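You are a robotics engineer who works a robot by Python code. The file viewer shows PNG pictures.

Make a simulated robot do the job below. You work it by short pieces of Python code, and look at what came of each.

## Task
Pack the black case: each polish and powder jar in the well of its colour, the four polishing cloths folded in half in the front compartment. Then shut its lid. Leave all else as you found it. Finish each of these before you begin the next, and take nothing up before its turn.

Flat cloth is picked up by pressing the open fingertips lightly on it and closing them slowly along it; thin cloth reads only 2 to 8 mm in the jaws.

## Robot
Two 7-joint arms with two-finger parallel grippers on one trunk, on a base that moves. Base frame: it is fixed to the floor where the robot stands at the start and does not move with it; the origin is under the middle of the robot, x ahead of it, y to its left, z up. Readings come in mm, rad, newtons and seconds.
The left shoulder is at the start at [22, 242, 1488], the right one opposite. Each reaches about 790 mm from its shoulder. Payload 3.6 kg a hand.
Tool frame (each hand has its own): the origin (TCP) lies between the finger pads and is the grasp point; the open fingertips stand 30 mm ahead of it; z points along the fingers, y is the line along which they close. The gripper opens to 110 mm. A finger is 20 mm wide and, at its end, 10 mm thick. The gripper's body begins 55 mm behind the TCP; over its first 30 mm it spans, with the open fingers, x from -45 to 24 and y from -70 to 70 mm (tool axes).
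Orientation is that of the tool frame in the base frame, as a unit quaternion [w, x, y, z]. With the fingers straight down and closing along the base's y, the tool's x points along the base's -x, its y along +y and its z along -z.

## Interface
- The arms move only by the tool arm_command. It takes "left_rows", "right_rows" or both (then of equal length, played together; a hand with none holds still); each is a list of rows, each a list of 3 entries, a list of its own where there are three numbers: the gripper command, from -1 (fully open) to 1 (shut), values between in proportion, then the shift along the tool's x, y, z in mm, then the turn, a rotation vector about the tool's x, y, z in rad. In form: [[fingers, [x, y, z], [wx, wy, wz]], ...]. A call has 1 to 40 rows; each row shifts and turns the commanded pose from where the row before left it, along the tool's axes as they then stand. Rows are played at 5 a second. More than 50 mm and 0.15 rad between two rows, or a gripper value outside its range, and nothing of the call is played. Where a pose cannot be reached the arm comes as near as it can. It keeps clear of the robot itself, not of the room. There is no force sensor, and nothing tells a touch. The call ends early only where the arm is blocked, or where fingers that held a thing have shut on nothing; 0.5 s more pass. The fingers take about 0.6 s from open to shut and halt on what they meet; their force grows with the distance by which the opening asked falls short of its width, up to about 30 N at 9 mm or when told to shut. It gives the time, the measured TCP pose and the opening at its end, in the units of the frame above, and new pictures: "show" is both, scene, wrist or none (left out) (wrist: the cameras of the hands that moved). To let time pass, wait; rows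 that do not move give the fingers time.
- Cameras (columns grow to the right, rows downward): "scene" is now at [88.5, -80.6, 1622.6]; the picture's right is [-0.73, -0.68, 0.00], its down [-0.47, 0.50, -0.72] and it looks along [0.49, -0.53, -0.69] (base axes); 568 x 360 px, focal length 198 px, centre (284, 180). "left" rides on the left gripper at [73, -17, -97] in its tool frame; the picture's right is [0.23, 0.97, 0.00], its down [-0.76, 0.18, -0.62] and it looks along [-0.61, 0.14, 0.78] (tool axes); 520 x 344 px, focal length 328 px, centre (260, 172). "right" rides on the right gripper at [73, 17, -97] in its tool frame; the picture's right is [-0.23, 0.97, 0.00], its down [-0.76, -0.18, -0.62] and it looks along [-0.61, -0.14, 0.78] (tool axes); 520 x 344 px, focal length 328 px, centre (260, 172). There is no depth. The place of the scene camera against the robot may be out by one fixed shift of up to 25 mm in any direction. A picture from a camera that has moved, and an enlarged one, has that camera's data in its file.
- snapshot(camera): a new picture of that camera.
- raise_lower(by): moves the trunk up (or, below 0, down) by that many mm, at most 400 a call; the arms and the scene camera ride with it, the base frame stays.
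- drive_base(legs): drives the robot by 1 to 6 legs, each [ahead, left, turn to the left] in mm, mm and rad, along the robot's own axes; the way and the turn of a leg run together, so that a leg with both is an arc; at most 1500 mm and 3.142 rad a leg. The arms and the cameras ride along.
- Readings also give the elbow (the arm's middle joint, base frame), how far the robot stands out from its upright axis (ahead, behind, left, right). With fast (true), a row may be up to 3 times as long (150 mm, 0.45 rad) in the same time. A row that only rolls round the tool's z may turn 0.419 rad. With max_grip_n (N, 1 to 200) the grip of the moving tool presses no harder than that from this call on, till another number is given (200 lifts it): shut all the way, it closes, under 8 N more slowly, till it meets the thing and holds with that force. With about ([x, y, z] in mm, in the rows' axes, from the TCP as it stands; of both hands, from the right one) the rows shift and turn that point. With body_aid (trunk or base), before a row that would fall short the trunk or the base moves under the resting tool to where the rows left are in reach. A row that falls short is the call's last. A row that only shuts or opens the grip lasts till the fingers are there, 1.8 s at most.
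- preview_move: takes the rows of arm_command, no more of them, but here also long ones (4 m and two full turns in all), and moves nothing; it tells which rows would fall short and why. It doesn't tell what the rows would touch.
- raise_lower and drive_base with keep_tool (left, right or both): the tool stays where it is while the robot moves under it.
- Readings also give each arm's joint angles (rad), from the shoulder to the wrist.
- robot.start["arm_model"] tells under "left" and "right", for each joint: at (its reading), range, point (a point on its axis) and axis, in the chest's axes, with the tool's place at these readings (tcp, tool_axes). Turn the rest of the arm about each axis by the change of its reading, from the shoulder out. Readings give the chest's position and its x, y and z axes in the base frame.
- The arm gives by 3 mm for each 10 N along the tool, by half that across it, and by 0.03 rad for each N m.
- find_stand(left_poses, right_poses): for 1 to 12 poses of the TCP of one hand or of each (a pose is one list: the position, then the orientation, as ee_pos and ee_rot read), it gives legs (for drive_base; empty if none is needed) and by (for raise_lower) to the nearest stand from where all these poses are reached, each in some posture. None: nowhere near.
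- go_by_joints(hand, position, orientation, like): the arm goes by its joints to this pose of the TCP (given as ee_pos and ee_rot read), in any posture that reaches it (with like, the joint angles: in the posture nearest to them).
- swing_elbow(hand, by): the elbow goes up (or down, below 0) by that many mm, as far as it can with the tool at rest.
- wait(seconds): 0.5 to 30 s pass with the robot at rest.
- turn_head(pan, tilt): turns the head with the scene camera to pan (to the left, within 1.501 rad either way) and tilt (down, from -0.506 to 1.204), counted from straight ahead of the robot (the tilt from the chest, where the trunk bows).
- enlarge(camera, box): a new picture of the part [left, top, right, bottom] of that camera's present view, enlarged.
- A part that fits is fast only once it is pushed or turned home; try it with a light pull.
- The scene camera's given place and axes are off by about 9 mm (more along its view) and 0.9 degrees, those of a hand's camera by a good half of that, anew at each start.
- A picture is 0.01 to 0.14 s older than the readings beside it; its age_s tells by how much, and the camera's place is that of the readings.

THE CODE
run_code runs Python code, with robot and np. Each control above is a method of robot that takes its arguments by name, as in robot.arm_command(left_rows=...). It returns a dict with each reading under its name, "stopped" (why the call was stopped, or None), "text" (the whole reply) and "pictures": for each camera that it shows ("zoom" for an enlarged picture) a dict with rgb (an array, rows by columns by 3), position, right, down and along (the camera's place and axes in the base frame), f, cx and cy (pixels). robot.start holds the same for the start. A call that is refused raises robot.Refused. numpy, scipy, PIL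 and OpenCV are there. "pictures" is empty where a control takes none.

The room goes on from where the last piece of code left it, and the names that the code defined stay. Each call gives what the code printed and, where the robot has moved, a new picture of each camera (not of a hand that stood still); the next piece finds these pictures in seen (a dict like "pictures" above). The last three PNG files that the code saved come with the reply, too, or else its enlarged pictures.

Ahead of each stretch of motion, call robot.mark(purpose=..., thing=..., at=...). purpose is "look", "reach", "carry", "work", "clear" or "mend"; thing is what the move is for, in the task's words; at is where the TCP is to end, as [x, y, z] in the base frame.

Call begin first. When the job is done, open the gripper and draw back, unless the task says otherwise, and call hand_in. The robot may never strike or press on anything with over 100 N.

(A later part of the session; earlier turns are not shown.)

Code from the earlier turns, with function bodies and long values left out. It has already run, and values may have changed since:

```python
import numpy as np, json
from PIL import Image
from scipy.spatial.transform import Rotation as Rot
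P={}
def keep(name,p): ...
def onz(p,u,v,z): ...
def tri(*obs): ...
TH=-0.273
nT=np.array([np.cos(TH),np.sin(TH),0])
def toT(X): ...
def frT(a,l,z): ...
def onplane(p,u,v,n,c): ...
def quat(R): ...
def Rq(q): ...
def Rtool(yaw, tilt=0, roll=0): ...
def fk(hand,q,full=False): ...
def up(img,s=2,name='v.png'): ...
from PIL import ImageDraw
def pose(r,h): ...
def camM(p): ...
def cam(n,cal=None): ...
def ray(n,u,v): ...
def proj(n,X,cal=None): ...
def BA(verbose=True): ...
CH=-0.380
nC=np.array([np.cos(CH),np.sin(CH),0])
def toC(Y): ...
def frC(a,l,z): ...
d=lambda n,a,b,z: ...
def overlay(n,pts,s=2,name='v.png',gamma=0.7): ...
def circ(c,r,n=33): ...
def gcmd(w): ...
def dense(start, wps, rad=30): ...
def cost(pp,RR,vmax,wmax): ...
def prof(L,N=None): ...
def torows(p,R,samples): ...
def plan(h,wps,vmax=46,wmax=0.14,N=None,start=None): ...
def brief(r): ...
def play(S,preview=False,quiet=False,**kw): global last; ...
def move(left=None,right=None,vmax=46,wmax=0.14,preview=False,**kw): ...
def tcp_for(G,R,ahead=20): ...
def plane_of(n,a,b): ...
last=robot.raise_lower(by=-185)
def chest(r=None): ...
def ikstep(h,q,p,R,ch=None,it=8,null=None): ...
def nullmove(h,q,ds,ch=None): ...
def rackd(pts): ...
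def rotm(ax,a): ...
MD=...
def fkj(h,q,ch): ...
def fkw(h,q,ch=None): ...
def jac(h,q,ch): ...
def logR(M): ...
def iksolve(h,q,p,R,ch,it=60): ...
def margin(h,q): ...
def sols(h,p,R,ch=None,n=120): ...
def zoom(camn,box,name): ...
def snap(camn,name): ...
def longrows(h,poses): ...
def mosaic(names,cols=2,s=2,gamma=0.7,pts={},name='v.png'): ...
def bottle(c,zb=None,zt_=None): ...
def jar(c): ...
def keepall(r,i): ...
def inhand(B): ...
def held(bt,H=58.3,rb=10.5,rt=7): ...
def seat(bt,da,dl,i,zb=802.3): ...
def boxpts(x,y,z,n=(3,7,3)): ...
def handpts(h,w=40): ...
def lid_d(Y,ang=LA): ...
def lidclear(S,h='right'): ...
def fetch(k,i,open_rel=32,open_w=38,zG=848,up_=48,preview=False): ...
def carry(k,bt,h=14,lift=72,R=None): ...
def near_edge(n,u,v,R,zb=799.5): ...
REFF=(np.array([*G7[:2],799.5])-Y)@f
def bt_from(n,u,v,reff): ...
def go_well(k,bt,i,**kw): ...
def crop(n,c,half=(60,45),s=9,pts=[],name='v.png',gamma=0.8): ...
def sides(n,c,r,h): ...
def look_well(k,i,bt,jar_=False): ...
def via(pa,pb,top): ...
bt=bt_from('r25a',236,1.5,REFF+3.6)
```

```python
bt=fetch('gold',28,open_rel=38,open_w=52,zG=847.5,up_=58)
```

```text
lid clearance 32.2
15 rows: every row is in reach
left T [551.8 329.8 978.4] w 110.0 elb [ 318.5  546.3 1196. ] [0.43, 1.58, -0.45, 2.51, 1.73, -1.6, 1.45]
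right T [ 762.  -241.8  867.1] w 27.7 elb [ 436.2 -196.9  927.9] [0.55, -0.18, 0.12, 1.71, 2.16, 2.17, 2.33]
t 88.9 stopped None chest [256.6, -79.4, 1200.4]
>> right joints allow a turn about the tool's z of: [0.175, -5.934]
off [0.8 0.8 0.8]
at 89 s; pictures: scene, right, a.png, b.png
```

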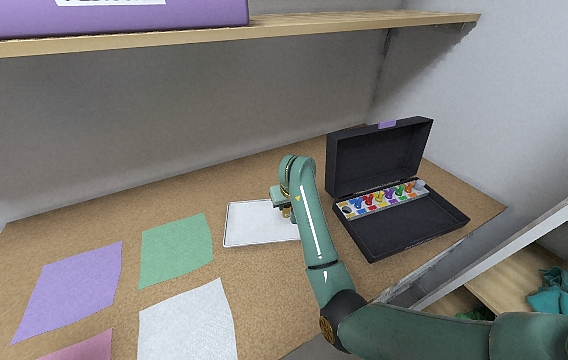

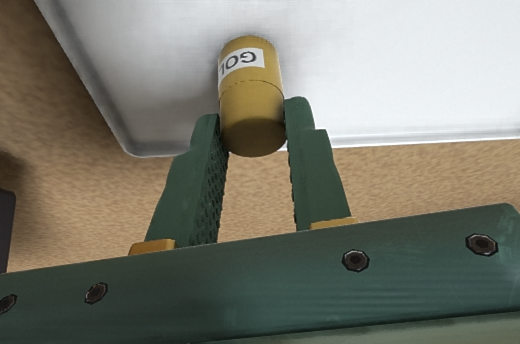

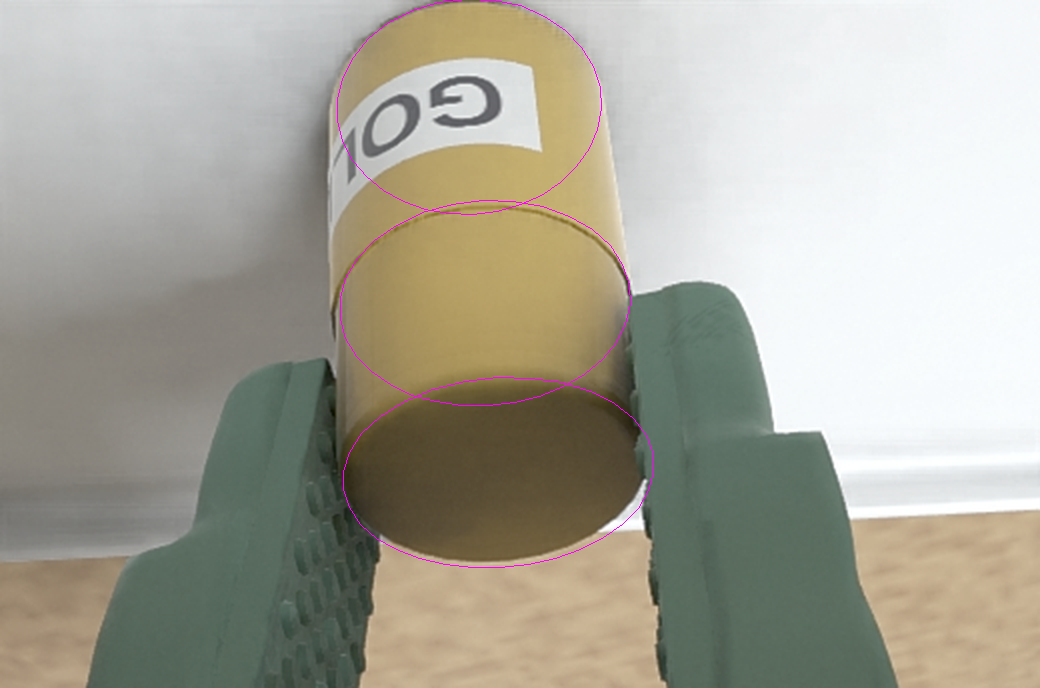

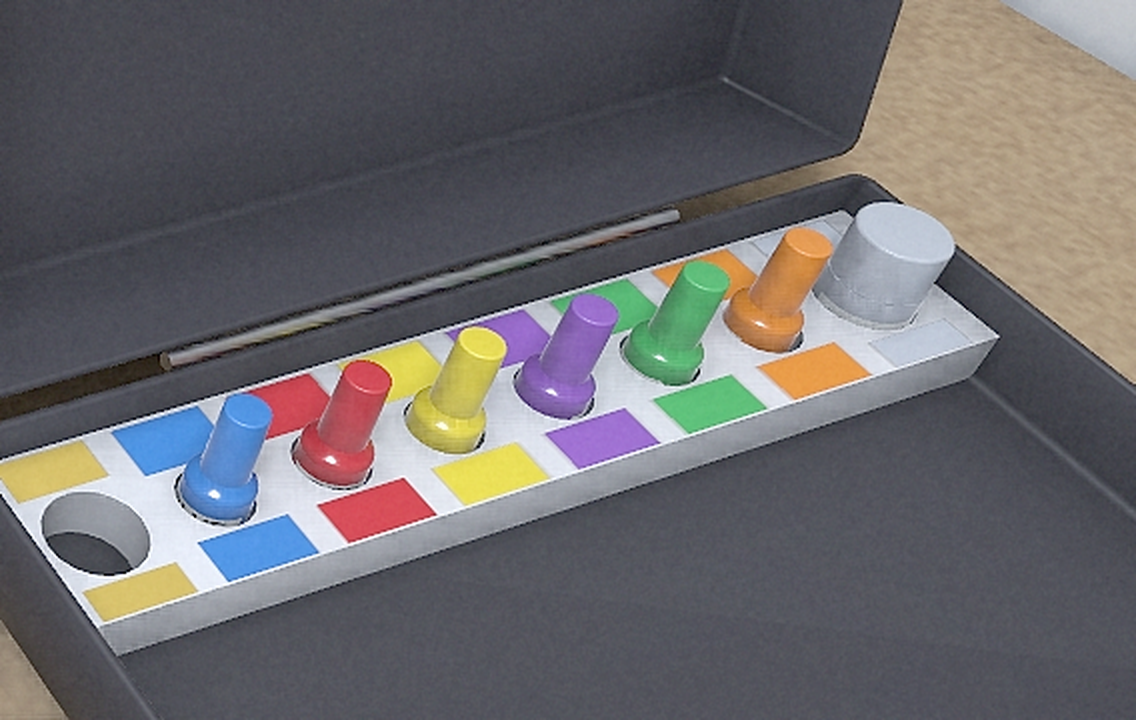

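```python
print(bt);bt=bt_from('r28a',236,0.5,REFF+3.6);print(bt)
WOFF=[-0.6,0.5]
go_well('gold',bt,29,lift=66)
```

```text
[17.4  0.  65.6]
[18.4  0.  65.2]
lid clearance 33.7
9 rows: every row is in reach
left T [551.6 329.7 978.5] w 110.0 elb [ 317.7  545.8 1196.2] [0.43, 1.58, -0.45, 2.51, 1.73, -1.6, 1.45]
right T [ 681.1 -423.   900.8] w 27.7 elb [ 410.2 -296.5  913.9] [0.46, 0.11, 0.48, 1.94, 2.2, 2.55, 1.77]
t 91.2 stopped None chest [256.3, -79.5, 1200.8]
>> right joints allow a turn about the tool's z of: [1.745, -5.411]
bottom-well in case axes [ 0.7 -0.3 13.9]
at 91 s; pictures: scene, right, a.png, b.png
```

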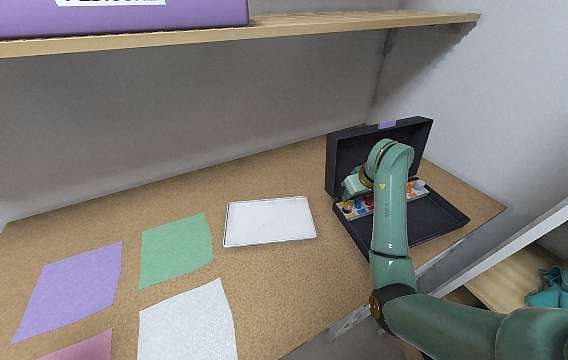

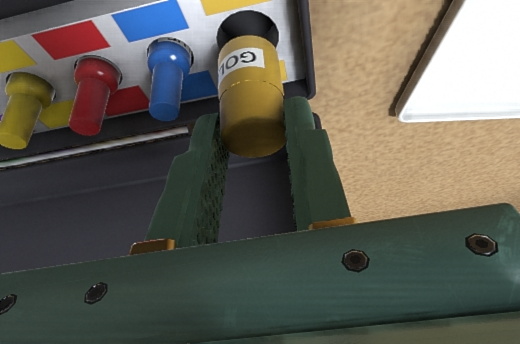

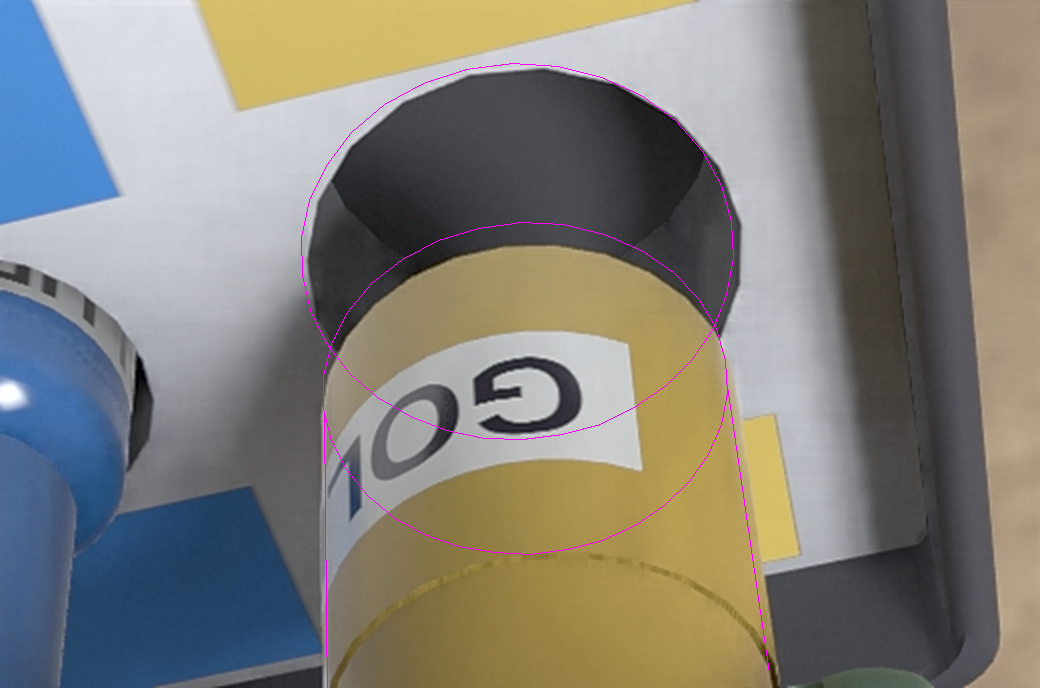

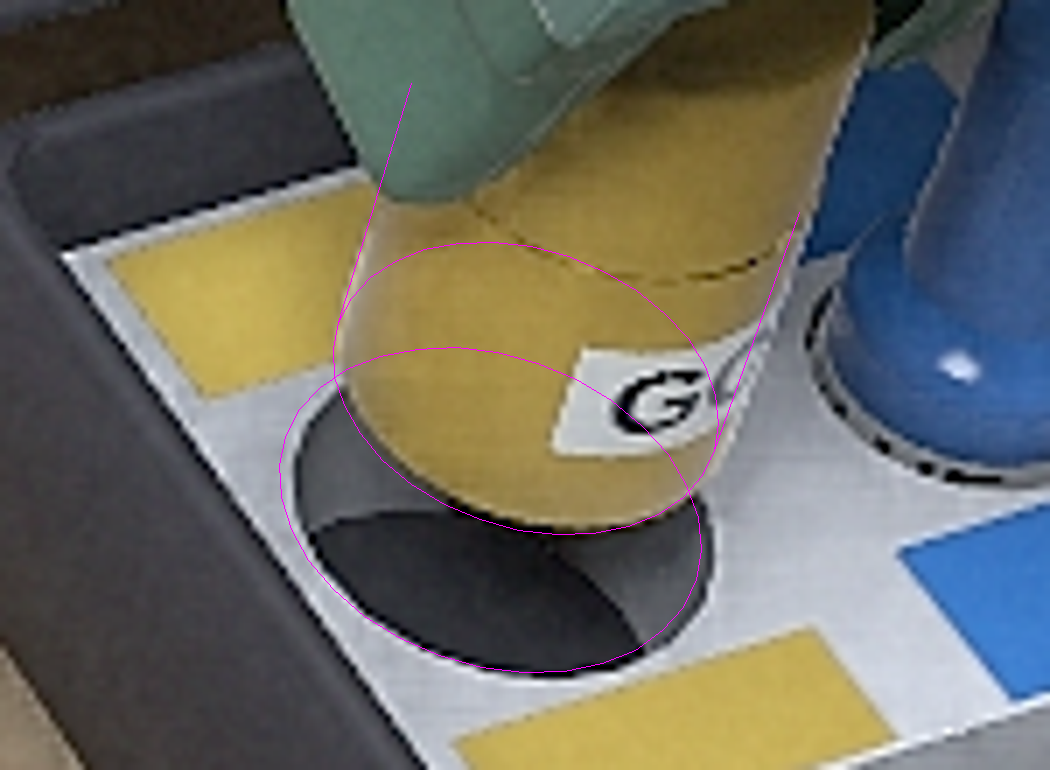

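```python
seat(bt,-1.8,0.5,30,zb=801.8);look_well('gold',30,bt,True)
```

```text
left T [551.7 329.7 978.5] w 110.0 elb [ 317.7  545.8 1196.2] [0.43, 1.58, -0.45, 2.51, 1.73, -1.6, 1.45]
right T [ 678.8 -422.8  869.3] w 27.7 elb [ 407.  -267.1  910. ] [0.45, 0.0, 0.56, 1.9, 2.26, 2.36, 1.8]
t 92.9 stopped None chest [256.4, -79.5, 1200.8]
>> right joints allow a turn about the tool's z of: [1.571, -5.411]
short by [-0.4 -0.5 -0.1]
bottom-well in case axes [ -1.6  -0.3 -17.6]
at 93 s; pictures: scene, right, a.png, b.png
```

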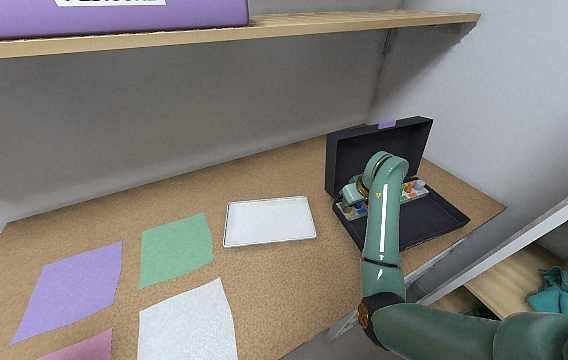

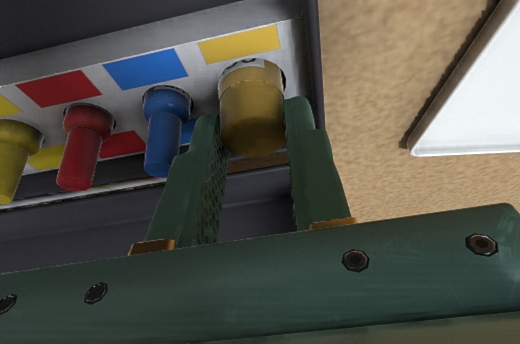

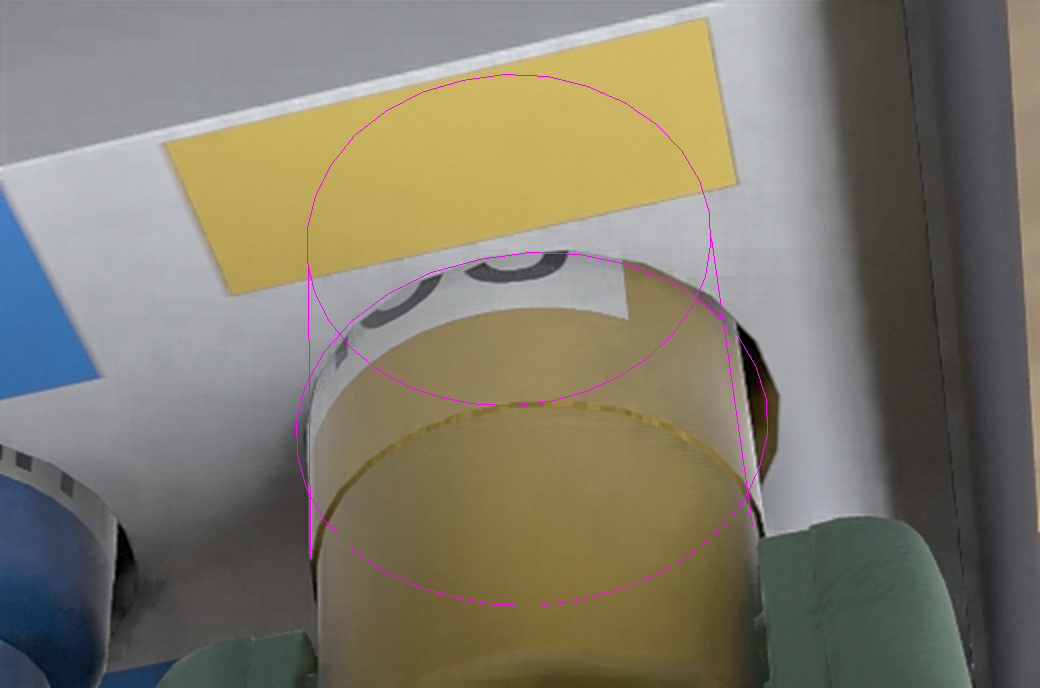

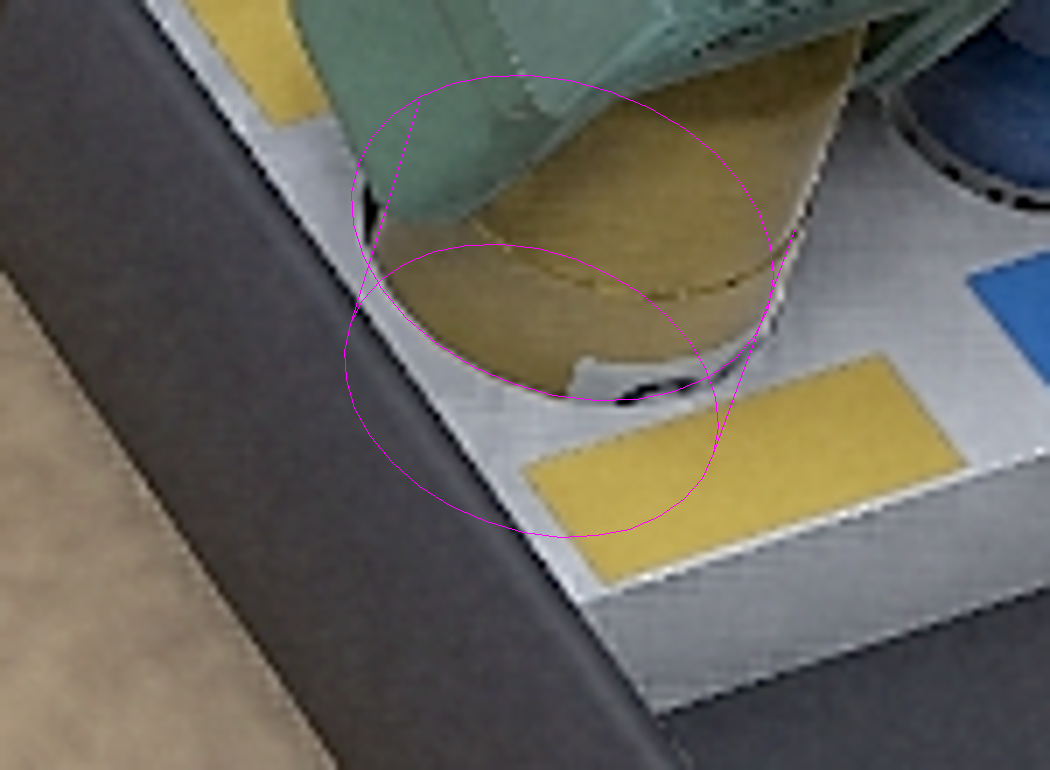

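```python
zoom('scene',[125,200,260,360],'s30b');zoom('scene',[0,230,135,360],'s30c');snap('left','l30');zoom('left',[140,95,340,230],'l30a')
overlay('s30b',[],name='a.png',gamma=1);overlay('s30c',[],name='b.png',gamma=1);overlay('l30a',[],name='c.png',gamma=1)
print(last['stands out'],last['robot x, y, heading'],toT([*last['robot x, y, heading'][:2],0]))
```

```text
[490.0, 300.0, 620.0, 470.0] [211.4, -68.0, -0.278] [221.9  -8.5   0. ]
at 93 s; pictures: a.png, b.png, c.png
```

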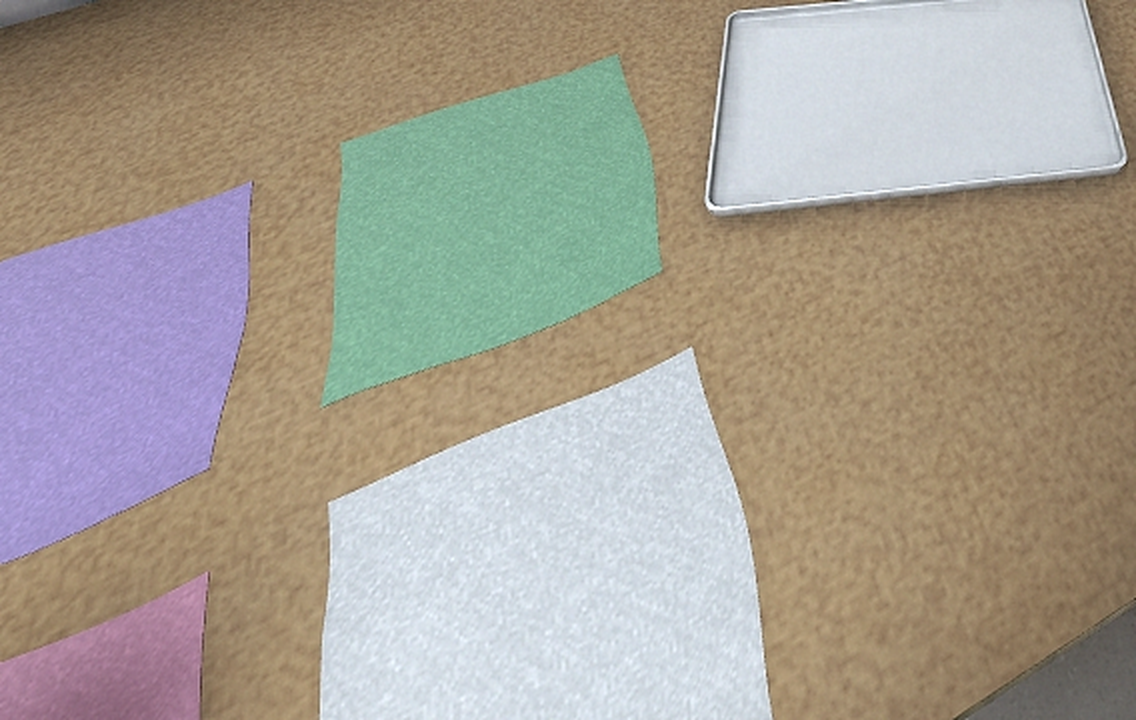

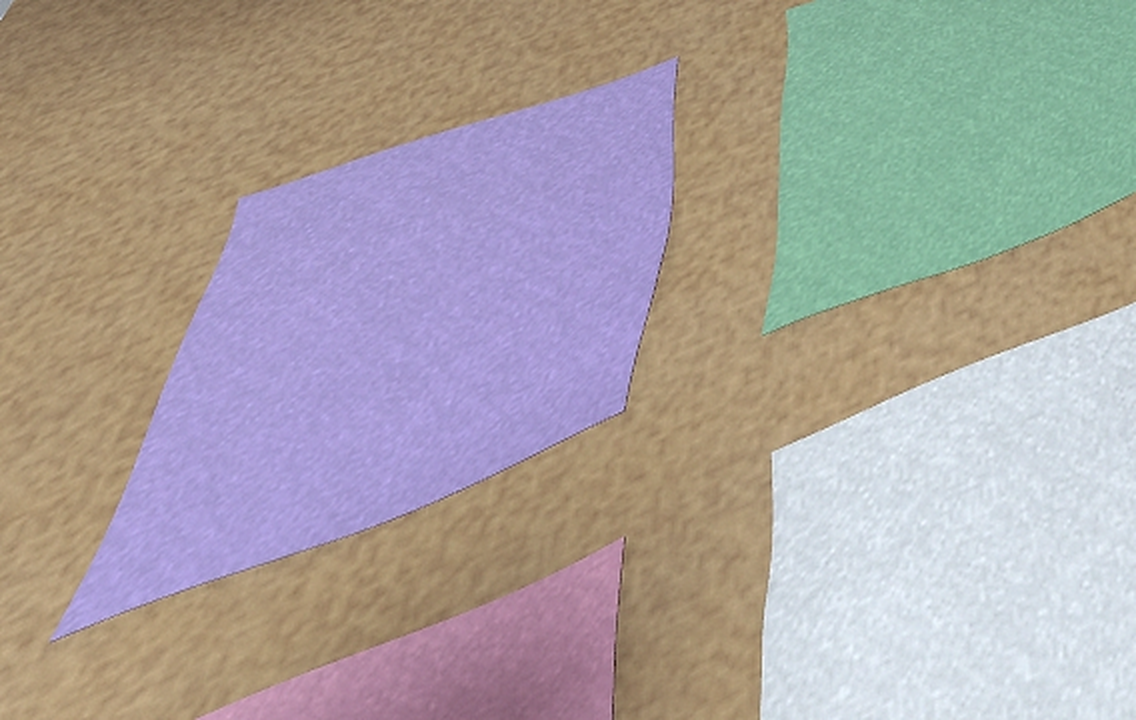

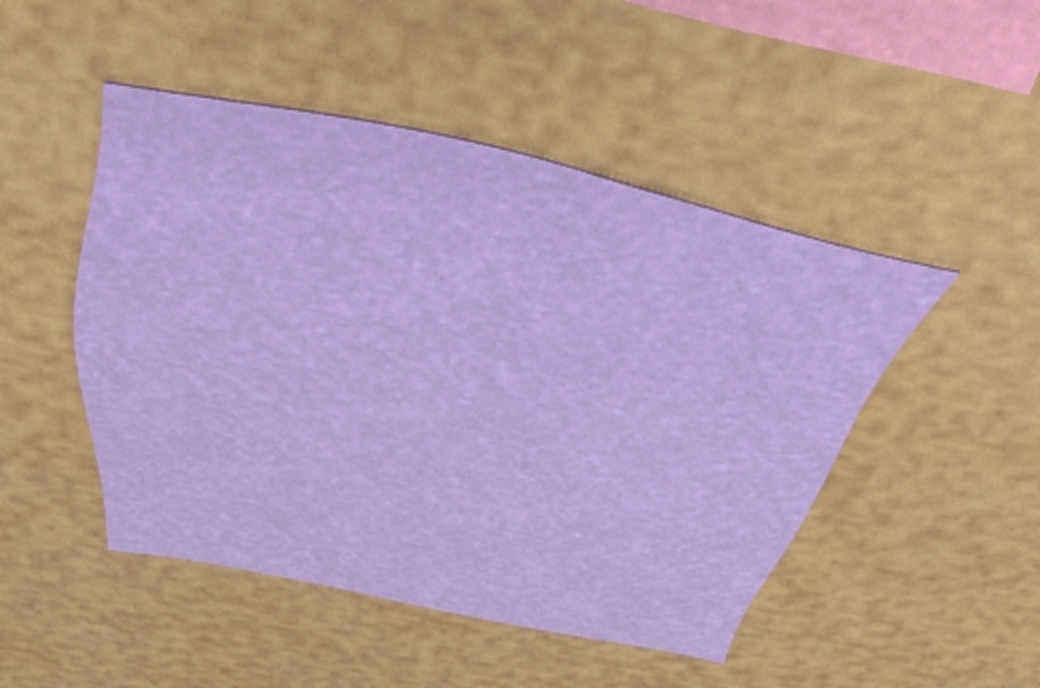

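```python
import cv2
def topview(n,fr,ar,lr,z,s=2,grid=50,name=None,gamma=1.0):
    A=np.arange(ar[1],ar[0],-1/s);L=np.arange(lr[1],lr[0],-1/s)
    o=fr(0,0,z);ea=fr(1,0,z)-o;el=fr(0,1,z)-o
    Y=o+A[:,None,None]*ea+L[None,:,None]*el;uv=proj(n,Y).astype(np.float32)-0.5
    im=cv2.remap((255*(P[n]['rgb']/255.)**gamma).astype(np.uint8),uv[...,0],uv[...,1],cv2.INTER_CUBIC)
    im=Image.fromarray(im);dr=ImageDraw.Draw(im)
    for a in range(int(np.ceil(ar[0]/grid))*grid,int(ar[1]),grid): y=(ar[1]-a)*s;dr.line([(0,y),(im.width,y)],fill=(255,0,0),width=1);dr.text((2,y+1),str(a),fill=(255,255,0))
    for l in range(int(np.ceil(lr[0]/grid))*grid,int(lr[1]),grid): x=(lr[1]-l)*s;dr.line([(x,0),(x,im.height)],fill=(255,0,0),width=1);dr.text((x+2,1),str(l),fill=(255,255,0))
    if name: im.save(name)
    return im
a=topview('s30',frT,(430,930),(-50,470),798,1.3);b=topview('s2',frT,(430,930),(-50,470),798,1.3);c=topview('l30',frT,(430,930),(-50,470),798,1.3);d=topview('l4',frT,(430,930),(-50,470),798,1.3)
Image.fromarray(np.vstack([np.hstack([np.array(a),np.array(b)]),np.hstack([np.array(c),np.array(d)])])).save('v.png')
def stand(a,l,dh): return frT(a,l,0),TH+dh
def here():
    x,y,h=last['robot x, y, heading'];return np.array([x,y,0.]),h
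def rel(st,p,R):
    # the pose that the arm would need now, to be like (p,R) from stand st
    o,h=here();Q=Rot.from_euler('z',h-st[1]).as_matrix();return o+Q@(p-st[0]),Q@R
def pair(c,head,sep=156,lean=0.15,h=0):
    t=np.array([-np.sin(head),np.cos(head),0]);out={}
    for hn,s in(('left',1),('right',-1)):
        R=Rtool(head-s*np.pi/2,lean);tip=np.array(c,float)+s*sep/2*t+[0,0,h+10*np.sin(abs(lean))];out[hn]=(tip-30*R[:,2],R)
    return out
def pv(seq):
    rows={h:torows(*pose(last,h),[(*rel(st,*ps[h]),0.3) for st,ps in seq]) for h in('left','right')}
    return robot.preview_move(left_rows=rows['left'],right_rows=rows['right'])['text']
S_white=stand(170,94,0);S_case=stand(200,-110,-0.45)
now=here();cur={h:(pose(last,h)[0]+[0,0,50*(h=='right')],pose(last,h)[1]) for h in('left','right')}
for lean in (0,0.15,0.3):
    cw=frT(567,94,797.5)
    seq=[(now,cur),(S_white,pair(cw,TH,lean=lean,h=60)),(S_white,pair(cw,TH,lean=lean)),(S_white,pair(cw,TH,lean=lean,h=150)),
     (S_case,pair(frC(-140,70,800),CH,lean=lean,h=150)),(S_case,pair(frC(-140,70,800),CH,lean=lean,h=85)),(S_case,pair(frC(-50,70,800),CH,lean=lean,h=5))]
    print(lean,pv(seq))
```

```text
0 left hand would fall short: row 5 (row 5: the arm would meet the other arm; short by 131.0 mm and 0.227 rad; another posture of the arm reaches the last pose; with body_aid the robot looks for a place from which the rows are in reach)
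right hand would fall short: row 4, 5 (row 4: joint 5, 6 at its end (1 is at the shoulder); short by 32.0 mm and 0.0 rad; another posture of the arm reaches the last pose; with body_aid the robot looks for a place from which the rows are in reach)
0.15 left hand would fall short: row 5 (row 5: the arm would meet the other arm; short by 30.0 mm and 0.052 rad; another posture of the arm reaches the last pose; with body_aid the robot looks for a place from which the rows are in reach)
right hand would fall short: row 4, 5 (row 4: joint 5, 6 at its end (1 is at the shoulder); short by 18.0 mm and 0.0 rad; another posture of the arm reaches the last pose; with body_aid the robot looks for a place from which the rows are in reach)
0.3 right hand would fall short: row 4, 5, 6 (row 4: joint 5, 6 at its end (1 is at the shoulder); short by 8.0 mm and 0.0 rad; another posture of the arm reaches the last pose; with body_aid the robot looks for a place from which the rows are in reach)
at 93 s; pictures: scene, v.png
```

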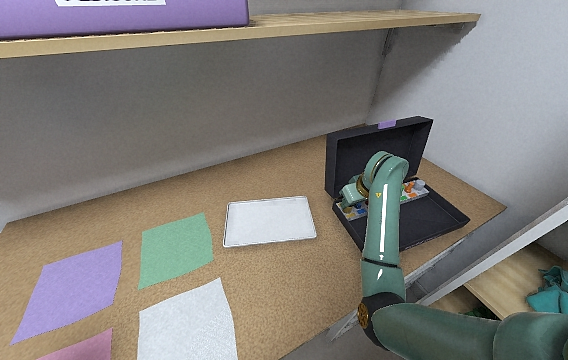

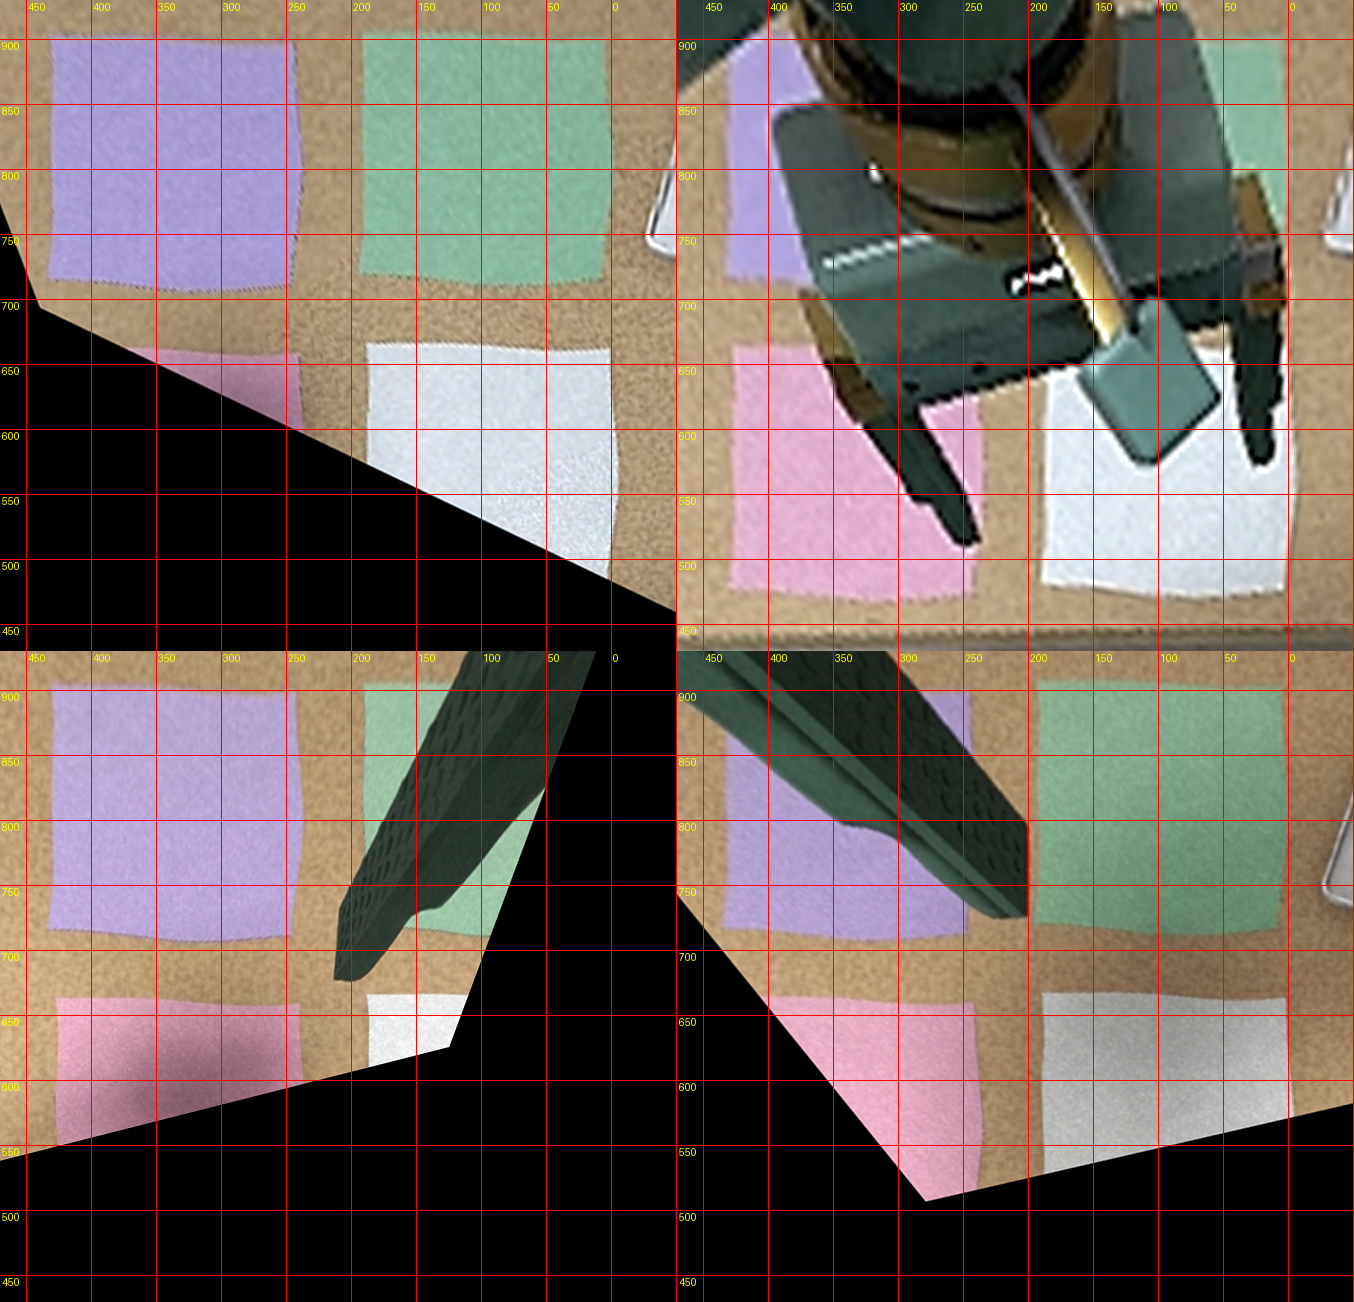

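```python
def chest_at(st,z=1200.7):
    pitch=np.interp(z,[1000,1100,1200.7,1300,1386,1488],[0.33,0.225,0.135,0.068,0.028,0.007]);Q=Rot.from_euler('z',st[1]).as_matrix()
    return st[0]+Q@[340*np.sin(pitch),0,z],Q@Rot.from_euler('y',pitch).as_matrix()
def family(h,p,R,ch,n=90):
    for q in sols(h,p,R,ch,n):
        if margin(h,q)>0.12:
            pts=fkw(h,q,ch)[2];print('   ',np.round(q,2).tolist(),toT(pts[3]),'m',round(margin(h,q),2),'rack',round(rackd(pts)))
S_case=stand(210,-90,-0.45)
for h in('right','left'):
  for nm,st,ps in [('white',S_white,pair(cw,TH,lean=0.1)),('white up',S_white,pair(cw,TH,lean=0.25,h=125)),('case up',S_case,pair(frC(-140,70,800),CH,lean=0.25,h=125)),('case down',S_case,pair(frC(-50,70,800),CH,lean=0.25,h=5))]:
    print(h,nm);family(h,*ps[h],chest_at(st))
print(last['left_joint angles'])
```

```text
right white
    [0.56, 0.26, -0.76, 1.87, 1.52, -2.43, 0.27] [ 380.9 -208.7  927.7] m 0.43 rack 401
    [0.78, 0.42, -1.04, 1.87, 1.55, -2.12, 0.28] [ 423.3 -253.   970.9] m 0.64 rack 360
    [1.21, 0.53, -1.57, 1.87, 1.59, -1.63, 0.28] [ 484.7 -279.9 1062.5] m 0.64 rack 348
    [1.63, 0.43, -2.08, 1.87, -2.13, 1.15, 2.78] [ 527.3 -254.5 1160.5] m 0.22 rack 386
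right white up
    [0.91, 0.46, -0.85, 2.08, 2.01, -2.38, 0.56] [ 450.6 -267.9 1005.2] m 0.43 rack 350
    [1.15, 0.6, -1.13, 2.08, 1.92, -1.98, 0.42] [ 472.8 -302.2 1064.8] m 0.43 rack 323
    [1.63, 0.66, -1.69, 2.08, 1.89, -1.43, 0.26] [ 497.6 -317.2 1174.4] m 0.43 rack 317
    [2.03, 0.54, -2.15, 2.08, 1.93, -0.98, 0.11] [ 505.7 -288.  1271.4] m 0.41 rack 347
    [1.1, 0.58, -1.07, 2.08, -2.59, 2.06, 2.2] [ 468.7 -296.8 1052.1] m 0.27 rack 327
    [1.78, 0.64, -1.86, 2.08, -1.96, 1.27, 2.65] [ 502.2 -311.3 1210. ] m 0.36 rack 325
    [2.18, 0.43, -2.34, 2.08, -1.54, 0.76, 2.75] [ 504.  -259.7 1314. ] m 0.22 rack 373
right case up
    [1.04, 0.83, -0.76, 1.6, 2.19, -2.24, -0.52] [ 240.8 -613.3 1074.8] m 0.62 rack 0
    [1.54, 0.98, -1.52, 1.6, 2.24, -1.7, -0.8] [ 235.3 -639.4 1167.7] m 0.62 rack 0
    [1.01, 0.81, -0.71, 1.6, -2.62, 2.29, 0.98] [ 242.5 -609.8 1068.3] m 0.24 rack 0
    [1.18, 0.91, -1.0, 1.6, -2.32, 2.04, 1.15] [ 235.4 -626.7 1106.3] m 0.54 rack 0
    [1.69, 0.97, -1.72, 1.6, -1.81, 1.59, 1.34] [ 238.2 -640.1 1190. ] m 0.84 rack 0
    [1.91, 0.93, -2.04, 1.6, -1.6, 1.42, 1.36] [ 246.9 -636.7 1226.5] m 0.52 rack 0
    [-0.93, 2.4, 0.57, 1.6, -1.14, 1.1, 1.29] [ 277.4 -611.7 1294.2] m 0.16 rack 0
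right case down
    [1.18, -0.27, 1.09, 0.92, -0.1, -2.1, -1.73] [ 435.1 -400.7 1055.8] m 0.13 rack 176
    [1.65, -0.23, 2.23, 0.92, -1.4, -1.45, -2.16] [ 462.2 -424.3 1162.8] m 0.17 rack 181
    [0.94, 0.11, 0.06, 0.92, 1.12, -2.32, -1.12] [ 367.8 -472.8 1004. ] m 0.51 rack 112
    [0.97, 0.3, -0.37, 0.92, 1.47, -2.15, -1.04] [ 345.2 -514.7 1016. ] m 0.7 rack 76
    [1.03, -0.15, 0.64, 0.92, 0.46, -2.29, -1.44] [ 407.6 -421.8 1021.3] m 0.25 rack 156
    [1.22, 0.53, -1.18, 0.92, 1.94, -1.71, -1.09] [ 333.7 -568.8 1075.7] m 0.89 rack 32
    [1.57, 0.53, -2.01, 0.93, 2.44, -1.3, -1.31] [ 356.1 -577.9 1147.2] m 0.42 rack 28
    [1.09, 0.47, -0.85, 0.92, -2.59, 1.89, 0.88] [ 334.  -552.1 1048.6] m 0.27 rack 46
    [1.6, 0.51, -2.1, 0.92, -1.34, 1.26, 1.1] [ 360.3 -575.8 1153.8] m 0.47 rack 31
    [0.95, 0.04, 0.19, 0.92, 2.39, 2.34, 0.23] [ 376.7 -459.5 1004.6] m 0.44 rack 124
    [1.0, -0.1, 0.51, 0.92, 2.04, 2.32, 0.07] [ 399.  -431.4 1014.8] m 0.3 rack 148
left white
    [0.72, 0.39, -0.97, 1.87, 1.54, -2.2, 0.28] [412.9 432.1 958.9] m 0.64 rack 827
    [1.03, 0.51, -1.35, 1.87, 1.58, -1.83, 0.29] [ 461.9  463.7 1023.8] m 0.64 rack 827
    [1.65, 0.41, -2.12, 1.87, 1.64, -1.11, 0.26] [ 529.7  438.5 1167.8] m 0.44 rack 827
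    [1.32, 0.52, -1.7, 1.87, -2.42, 1.51, 2.54] [ 497.3  466.2 1086.6] m 0.44 rack 827
    [1.73, 0.37, -2.21, 1.87, -2.03, 1.01, 2.86] [ 535.   426.2 1187.1] m 0.14 rack 827
left white up
    [0.8, 0.36, -0.71, 2.08, 2.13, -2.67, 0.71] [436.9 428.9 977.3] m 0.2 rack 858
    [0.94, 0.49, -0.89, 2.08, 1.99, -2.31, 0.53] [ 454.8  462.8 1014.3] m 0.43 rack 858
    [1.36, 0.65, -1.38, 2.08, 1.89, -1.73, 0.34] [ 485.9  503.2 1112.7] m 0.43 rack 858
    [2.03, 0.54, -2.16, 2.08, 1.93, -0.97, 0.1] [ 505.7  474.8 1273.6] m 0.4 rack 858
    [2.24, 0.37, -2.42, 2.08, 2.04, -0.66, -0.07] [ 501.9  431.3 1332. ] m 0.14 rack 858
    [1.2, 0.62, -1.2, 2.08, -2.46, 1.91, 2.3] [ 476.7  494.6 1077.4] m 0.4 rack 858
left case up
    [1.17, -0.14, -1.14, 1.44, 1.61, -2.08, 0.81] [ 586.4  -80.1 1054.1] m 0.26 rack 311
    [1.79, -0.09, -1.85, 1.44, 1.96, -1.24, 0.65] [ 626.9  -84.6 1214.9] m 0.31 rack 311
left case down
    [0.97, -0.26, -0.83, 0.92, 1.09, -1.75, 0.12] [ 540.8  -92.  1014.8] m 0.15 rack 362
    [1.26, -0.13, -1.44, 0.92, 1.56, -1.42, 0.22] [ 594.1  -82.1 1068.9] m 0.28 rack 362
    [1.49, -0.15, -1.9, 0.93, 1.91, -1.13, 0.17] [ 608.3  -94.2 1122.7] m 0.26 rack 362
    [1.65, -0.23, -2.25, 0.92, 2.25, -0.9, 0.04] [ 599.8 -114.6 1162.4] m 0.17 rack 362
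    [1.16, -0.15, -1.25, 0.92, -2.62, 1.54, 2.45] [ 581.2  -81.9 1048.9] m 0.24 rack 362
    [1.47, -0.14, -1.86, 0.92, -1.88, 1.15, 2.69] [ 607.6  -93.5 1119. ] m 0.26 rack 362
[0.431, 1.576, -0.454, 2.513, 1.731, -1.602, 1.454]
at 93 s; pictures: none, as the robot has not moved
```

```python
def pair(c,head,sep=156,lean=(0.15,0.15),h=0):
    t=np.array([-np.sin(head),np.cos(head),0]);out={}
    for hn,s,le in(('left',1,lean[0]),('right',-1,lean[1])):
        R=Rtool(head-s*np.pi/2,le);tip=np.array(c,float)+s*sep/2*t+[0,0,h+10*np.sin(abs(le))];out[hn]=(tip-30*R[:,2],R)
    return out
def base_clear(st,hl=285,hw=310):
    Q=Rot.from_euler('z',st[1]).as_matrix();d={}
    for nm,pts in dict(drawers=[(455,l) for l in range(-350,-760,-20)]+[(a,-350) for a in range(455,700,20)],rack=[(a,-610) for a in range(375,-400,-25)],leg=[(440,532),(470,532),(440,562),(470,562)]).items():
        Y=np.array([Q.T@(frT(a,l,0)-st[0]) for a,l in pts])[:,:2];q=np.abs(Y)-[hl,hw];d[nm]=round((np.linalg.norm(np.maximum(q,0),axis=1)+np.minimum(q.max(1),0)).min())
    return d
def arm_geo(h,ps,ch):
    S=ch[0]+ch[1]@MD[h]['p'][1];W=ps[0]-190*ps[1][:,2];D=np.linalg.norm(W-S)
    if D>598: return D,None
    L1,L2=313.5,289.;x=(D*D+L1*L1-L2*L2)/(2*D);r_=np.sqrt(L1*L1-x*x);u=(W-S)/D;dn=np.array([0,0,-1.])+u*u[2];dn/=np.linalg.norm(dn);out=np.cross(dn,u)*(1 if h=='right' else -1)
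    res=[]
    for sw in(0,0.6,1.57):
        E=S+u*x+r_*(np.cos(sw)*dn+np.sin(sw)*out);pts=[0,S,0,E,0,W];res.append(round(rackd(pts)))
    return D,res
best=[]
for a_ in(160,180,200,220):
 for l_ in(-140,-110,-80,-50,-20,10):
  for dh in(-0.2,-0.3,-0.4,-0.5,-0.6,-0.7):
    st=stand(a_,l_,dh);bc=base_clear(st)
    if min(bc.values())<20: continue
    ch=chest_at(st);ok=True;rk=[];Ds=[]
    for ps in(pair(frC(-52,72,800),CH,lean=(0.4,-0.05),h=130),pair(frC(-52,72,800),CH,lean=(0.4,-0.05),h=85),pair(frC(-135,72,800),CH,lean=(0.4,-0.05),h=5)):
        for h in('left','right'):
            D,res=arm_geo(h,ps[h],ch);Ds.append(round(D))
            if D>575: ok=False
            elif h=='right': rk.append(res)
    if ok: best.append((np.min(rk,0).tolist(),(a_,l_,dh),Ds,bc))
for b in sorted(best,key=lambda b:-b[0][2])[:14]: print(b)
```

```text
([142, 107, 66], (200, -20, -0.5), [564, 563, 570, 569, 550, 517], {'drawers': 97, 'rack': 181, 'leg': 289})
([144, 106, 61], (220, -20, -0.5), [554, 546, 561, 552, 544, 502], {'drawers': 79, 'rack': 181, 'leg': 280})
([135, 97, 50], (180, -50, -0.5), [548, 565, 555, 571, 531, 517], {'drawers': 100, 'rack': 151, 'leg': 325})
([138, 99, 49], (220, -50, -0.6), [504, 555, 511, 560, 496, 508], {'drawers': 78, 'rack': 143, 'leg': 295})
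([137, 96, 41], (200, -50, -0.5), [538, 548, 545, 553, 524, 501], {'drawers': 83, 'rack': 151, 'leg': 316})
([131, 92, 40], (220, -80, -0.7), [453, 565, 462, 571, 448, 516], {'drawers': 69, 'rack': 110, 'leg': 300})
([139, 96, 33], (220, -50, -0.5), [528, 530, 535, 536, 517, 486], {'drawers': 65, 'rack': 151, 'leg': 306})
([130, 88, 30], (200, -80, -0.6), [488, 558, 496, 564, 477, 509], {'drawers': 78, 'rack': 114, 'leg': 331})
([139, 94, 27], (200, -50, -0.4), [561, 524, 568, 530, 545, 480], {'drawers': 67, 'rack': 164, 'leg': 320})
([142, 95, 22], (220, -50, -0.4), [551, 507, 558, 513, 538, 465], {'drawers': 48, 'rack': 164, 'leg': 312})
([129, 85, 21], (180, -80, -0.5), [523, 552, 530, 557, 506, 503], {'drawers': 86, 'rack': 121, 'leg': 352})
([132, 87, 20], (220, -80, -0.6), [478, 540, 486, 546, 470, 493], {'drawers': 61, 'rack': 113, 'leg': 319})
([128, 83, 15], (160, -80, -0.4), [558, 546, 565, 551, 536, 497], {'drawers': 92, 'rack': 133, 'leg': 363})
([121, 78, 13], (180, -110, -0.6), [474, 564, 482, 570, 459, 513], {'drawers': 77, 'rack': 84, 'leg': 367})
at 93 s; pictures: none, as the robot has not moved
```

```python
def track(h,q,poses,z=1200.7,k=0.6):
    # follow poses (stand,pose) with min-norm steps and a push away from the limits
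    lim=MD[h]['lim'];ch0=chest_at((np.zeros(3),0.),z);q=np.array(q,float);out=[]
    for st,(p,R) in poses:
        Q=Rot.from_euler('z',-st[1]).as_matrix();p=Q@(p-st[0]);R=Q@R
        T,A,_=fkw(h,q,ch0);n=int(max(np.linalg.norm(p-T)/20,np.linalg.norm(logR(R@A.T))/0.06))+1;w=logR(R@A.T);mm=9
        for i in range(1,n+1):
            pi,Ri=T+(p-T)*i/n,Rot.from_rotvec(w*i/n).as_matrix()@A
            for _ in range(3):
                _,_,J=jac(h,q,ch0);N=np.eye(7)-np.linalg.pinv(J)@J
                g=np.maximum(0,lim[:,0]+0.3-q)-np.maximum(0,q-lim[:,1]+0.3);q=ikstep(h,q+k*N@g,pi,Ri,ch0,2)
            mm=min(mm,margin(h,q))
        pts=fkw(h,q,chest_at(st,z))[2];out.append((np.round(q,2).tolist(),round(mm,2),toT(pts[3]).round().tolist(),round(rackd(pts)),round(np.linalg.norm(fkw(h,q,ch0)[0]-p),1)))
    return q,out
CL=dict(white=frT(569.5,92,797.5),pink=frT(567,332,797.5),green=frT(809,95,797.5),lav=frT(806,334,797.5))
ST=dict(white=stand(150,60,0),pink=stand(140,200,0.2),green=stand(222,94,0),lav=stand(222,200,0.0))
S_case=stand(215,-35,-0.57);LC=(0.35,0.0)
print({k:base_clear(s) for k,s in ST.items()},base_clear(S_case))
for h,q in(('right',[0.78,0.42,-1.04,1.87,1.55,-2.12,0.28]),('left',last['left_joint angles'])):
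  for k in('white','green','pink','lav'):
    le=(0.1,0.1) if k in('white','pink') else (0.1,0.4) if k=='lav' else (0.2,0.2)
    seq=[(ST[k],pair(CL[k],TH,lean=le,h=50)[h]),(ST[k],pair(CL[k],TH,lean=le)[h]),(ST[k],pair(CL[k],TH,lean=le,h=130)[h]),(S_case,pair(frC(-52,72,800),CH,lean=LC,h=130)[h]),(S_case,pair(frC(-135,72,800),CH,lean=LC,h=5)[h]),(S_case,pair(frC(-135,72,800),CH,lean=LC,h=70)[h])]
    q,out=track(h,q,seq);print(h,k)
    for o in out[1:5]: print('   ',o)
```

```text
{'white': {'drawers': 102, 'rack': 360, 'leg': 162}, 'pink': {'drawers': 292, 'rack': 450, 'leg': 75}, 'green': {'drawers': 134, 'rack': 394, 'leg': 128}, 'lav': {'drawers': 240, 'rack': 500, 'leg': 22}} {'drawers': 87, 'rack': 161, 'leg': 289}
right white
    ([0.82, 0.31, -1.04, 1.73, 1.53, -2.13, 0.26], 0.66, [420.0, -251.0, 971.0], 361, np.float64(0.0))
    ([1.16, 0.36, -1.1, 1.9, 2.03, -2.34, 0.64], 0.52, [480.0, -267.0, 1054.0], 359, np.float64(0.0))
    ([1.27, 0.26, -0.62, 0.92, 1.58, -2.36, -0.84], 0.36, [348.0, -481.0, 1090.0], 114, np.float64(0.0))
    ([0.88, 0.44, -0.6, 1.27, 1.45, -2.15, -0.91], 0.51, [255.0, -488.0, 1001.0], 87, np.float64(0.0))
right green
    ([1.03, 0.06, -0.69, 0.9, 1.33, -1.87, -0.49], 0.46, [546.0, -147.0, 1021.0], 463, np.float64(0.0))
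    ([1.17, 0.1, -0.64, 1.13, 1.68, -2.34, -0.08], 0.47, [567.0, -160.0, 1058.0], 458, np.float64(0.0))
    ([1.26, 0.25, -0.6, 0.92, 1.56, -2.38, -0.84], 0.45, [349.0, -479.0, 1088.0], 116, np.float64(0.0))
    ([0.86, 0.43, -0.58, 1.27, 1.44, -2.17, -0.92], 0.49, [256.0, -485.0, 998.0], 89, np.float64(0.0))
right pink
    ([0.75, 0.21, -0.94, 1.68, 1.46, -2.22, 0.43], 0.55, [450.0, -26.0, 956.0], 585, np.float64(0.0))
    ([1.1, 0.27, -1.03, 1.85, 2.03, -2.47, 0.89], 0.39, [520.0, -31.0, 1037.0], 583, np.float64(0.0))
    ([1.25, 0.23, -0.55, 0.92, 1.53, -2.4, -0.84], 0.28, [351.0, -475.0, 1085.0], 119, np.float64(0.0))
    ([0.85, 0.4, -0.53, 1.27, 1.41, -2.2, -0.92], 0.46, [258.0, -479.0, 994.0], 92, np.float64(0.0))
right lav
    ([1.13, -0.2, -0.7, 0.55, 1.29, -1.55, -0.65], 0.2, [553.0, 39.0, 1053.0], 569, np.float64(0.0))
    ([1.23, -0.11, -0.71, 0.92, 1.55, -1.96, -0.23], 0.23, [571.0, 12.0, 1076.0], 569, np.float64(0.0))
    ([1.29, 0.28, -0.69, 0.92, 1.62, -2.32, -0.84], 0.32, [345.0, -486.0, 1094.0], 109, np.float64(0.0))
    ([0.9, 0.47, -0.67, 1.27, 1.49, -2.1, -0.91], 0.55, [252.0, -496.0, 1008.0], 83, np.float64(0.0))
left white
    ([0.67, 0.4, -0.83, 1.83, 1.55, -2.25, 0.16], 0.54, [383.0, 404.0, 954.0], 825, np.float64(0.0))
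    ([1.06, 0.51, -0.96, 2.0, 2.11, -2.44, 0.6], 0.42, [451.0, 434.0, 1040.0], 825, np.float64(0.0))
    ([1.15, -0.15, -0.81, 1.15, 1.37, -1.97, 0.44], 0.25, [591.0, -69.0, 1054.0], 378, np.float64(0.0))
    ([0.92, -0.13, -1.06, 1.23, 1.14, -1.66, 0.44], 0.26, [556.0, -43.0, 992.0], 333, np.float64(0.0))
left green
    ([1.09, 0.12, -0.87, 0.9, 1.46, -1.79, -0.47], 0.52, [553.0, 351.0, 1033.0], 934, np.float64(0.0))
    ([1.25, 0.19, -0.85, 1.13, 1.78, -2.17, -0.11], 0.54, [574.0, 372.0, 1078.0], 934, np.float64(0.0))
    ([1.22, -0.09, -0.95, 1.15, 1.46, -1.87, 0.46], 0.31, [608.0, -62.0, 1068.0], 378, np.float64(0.0))
    ([0.95, -0.11, -1.11, 1.23, 1.17, -1.62, 0.46], 0.29, [565.0, -43.0, 998.0], 333, np.float64(0.0))
left pink
    ([0.87, 0.45, -0.99, 1.65, 1.6, -2.04, -0.17], 0.75, [335.0, 604.0, 993.0], 1059, np.float64(0.0))
    ([1.18, 0.53, -1.05, 1.82, 2.06, -2.27, 0.17], 0.59, [374.0, 634.0, 1069.0], 1060, np.float64(0.0))
    ([1.24, -0.08, -1.0, 1.15, 1.49, -1.84, 0.46], 0.33, [613.0, -60.0, 1074.0], 378, np.float64(0.0))
    ([0.98, -0.1, -1.16, 1.23, 1.2, -1.59, 0.48], 0.31, [571.0, -43.0, 1004.0], 333, np.float64(0.0))
left lav
    ([1.07, 0.39, -0.91, 1.04, 1.56, -1.85, -0.54], 0.79, [537.0, 540.0, 1036.0], 1052, np.float64(0.0))
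    ([1.26, 0.48, -0.92, 1.25, 1.91, -2.2, -0.2], 0.66, [554.0, 565.0, 1090.0], 1052, np.float64(0.0))
    ([1.27, -0.06, -1.04, 1.15, 1.52, -1.8, 0.46], 0.34, [618.0, -58.0, 1080.0], 378, np.float64(0.0))
    ([1.01, -0.08, -1.2, 1.23, 1.23, -1.57, 0.49], 0.32, [577.0, -43.0, 1009.0], 333, np.float64(0.0))
at 93 s; pictures: none, as the robot has not moved
```

```python
print('drawer corner',toT(onz('z9',338,155,0)),toT(onz('z5',149,262,0)),'leg',toT(onz('s1',206,232,0)),toT(onz('s2',200,229,0)))
ST['white']=stand(170,60,0)
p,R=pose(last,'right');Wret=[(p+[0,0,58]-nC*8,R,gcmd(38),30),(frT(630,-270,945),R,gcmd(44))]
S=plan('right',Wret,start=(p,R,gcmd(38)));print(lidclear(S));play({'right':S},preview=True)
q0=np.array(last['right_joint angles']);q0,o=track('right',q0,[(here(),w[:2]) for w in Wret]);print(o[-1])
chw=chest_at(ST['white']);tgt=pair(CL['white'],TH,lean=(0.1,0.1),h=75)['right']
q1=iksolve('right',[0.85,0.35,-1.0,1.8,1.7,-2.2,0.35],*tgt,chw);print(np.round(q1,2).tolist())
A=fkw('right',q0,chw)[0];B=tgt[0]
for s in np.linspace(0,1,11):
    T,Rm,pts=fkw('right',q0+(q1-q0)*s,chw);H=T+handpts('right',44)@Rm.T;u=(B-A)/np.linalg.norm(B-A);dd=T-A;t_=np.clip(dd@u,0,np.linalg.norm(B-A))
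    print(round(s,1),toT(T),'line',round(np.linalg.norm(dd-t_*u)),'lid',round(lid_d(H)),'zmin',round(H[:,2].min()),'amax',round((H@nT).max()),'zmax',round(H[:,2].max()))
```

```text
drawer corner [ 469.5 -357.1    0. ] [ 469.9 -344.5    0. ] leg [460.2 558.5   0. ] [475.7 567.9   0. ]
32.8
7 rows: every row is in reach
([0.43, 0.6, -0.31, 2.34, 2.56, 2.72, 2.74], 0.09, [388.0, -420.0, 956.0], 191, np.float64(0.0))
[0.97, 0.35, -1.08, 1.92, 1.84, -2.32, 0.58]
0.0 [ 579.4 -199.5  945. ] line 0 lid 214 zmin 913 amax 610 zmax 1189
0.1 [ 656.2 -216.7  988.8] line 90 lid 166 zmin 948 amax 690 zmax 1194
0.2 [ 710.8 -200.8 1061.2] line 175 lid 177 zmin 1007 amax 747 zmax 1184
0.3 [ 730.4 -149.4 1139.2] line 251 lid 206 zmin 1050 amax 765 zmax 1203
0.4 [ 711.4  -71.3 1197.1] line 304 lid 284 zmin 1040 amax 754 zmax 1238
0.5 [ 661.4   15.2 1214.4] line 319 lid 315 zmin 1035 amax 706 zmax 1254
0.6 [ 597.4   87.5 1183. ] line 291 lid 318 zmin 1036 amax 666 zmax 1244
0.7 [ 541.4  125.8 1110.9] line 239 lid 338 zmin 1027 amax 623 zmax 1182
0.8 [ 513.1  120.4 1020.5] line 170 lid 348 zmin 977 amax 633 zmax 1170
0.9 [523.3  76.  942.2] line 89 lid 363 zmin 900 amax 634 zmax 1169
1.0 [569.4  11.  903.4] line 0 lid 351 zmin 873 amax 639 zmax 1148
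at 93 s; pictures: scene
```

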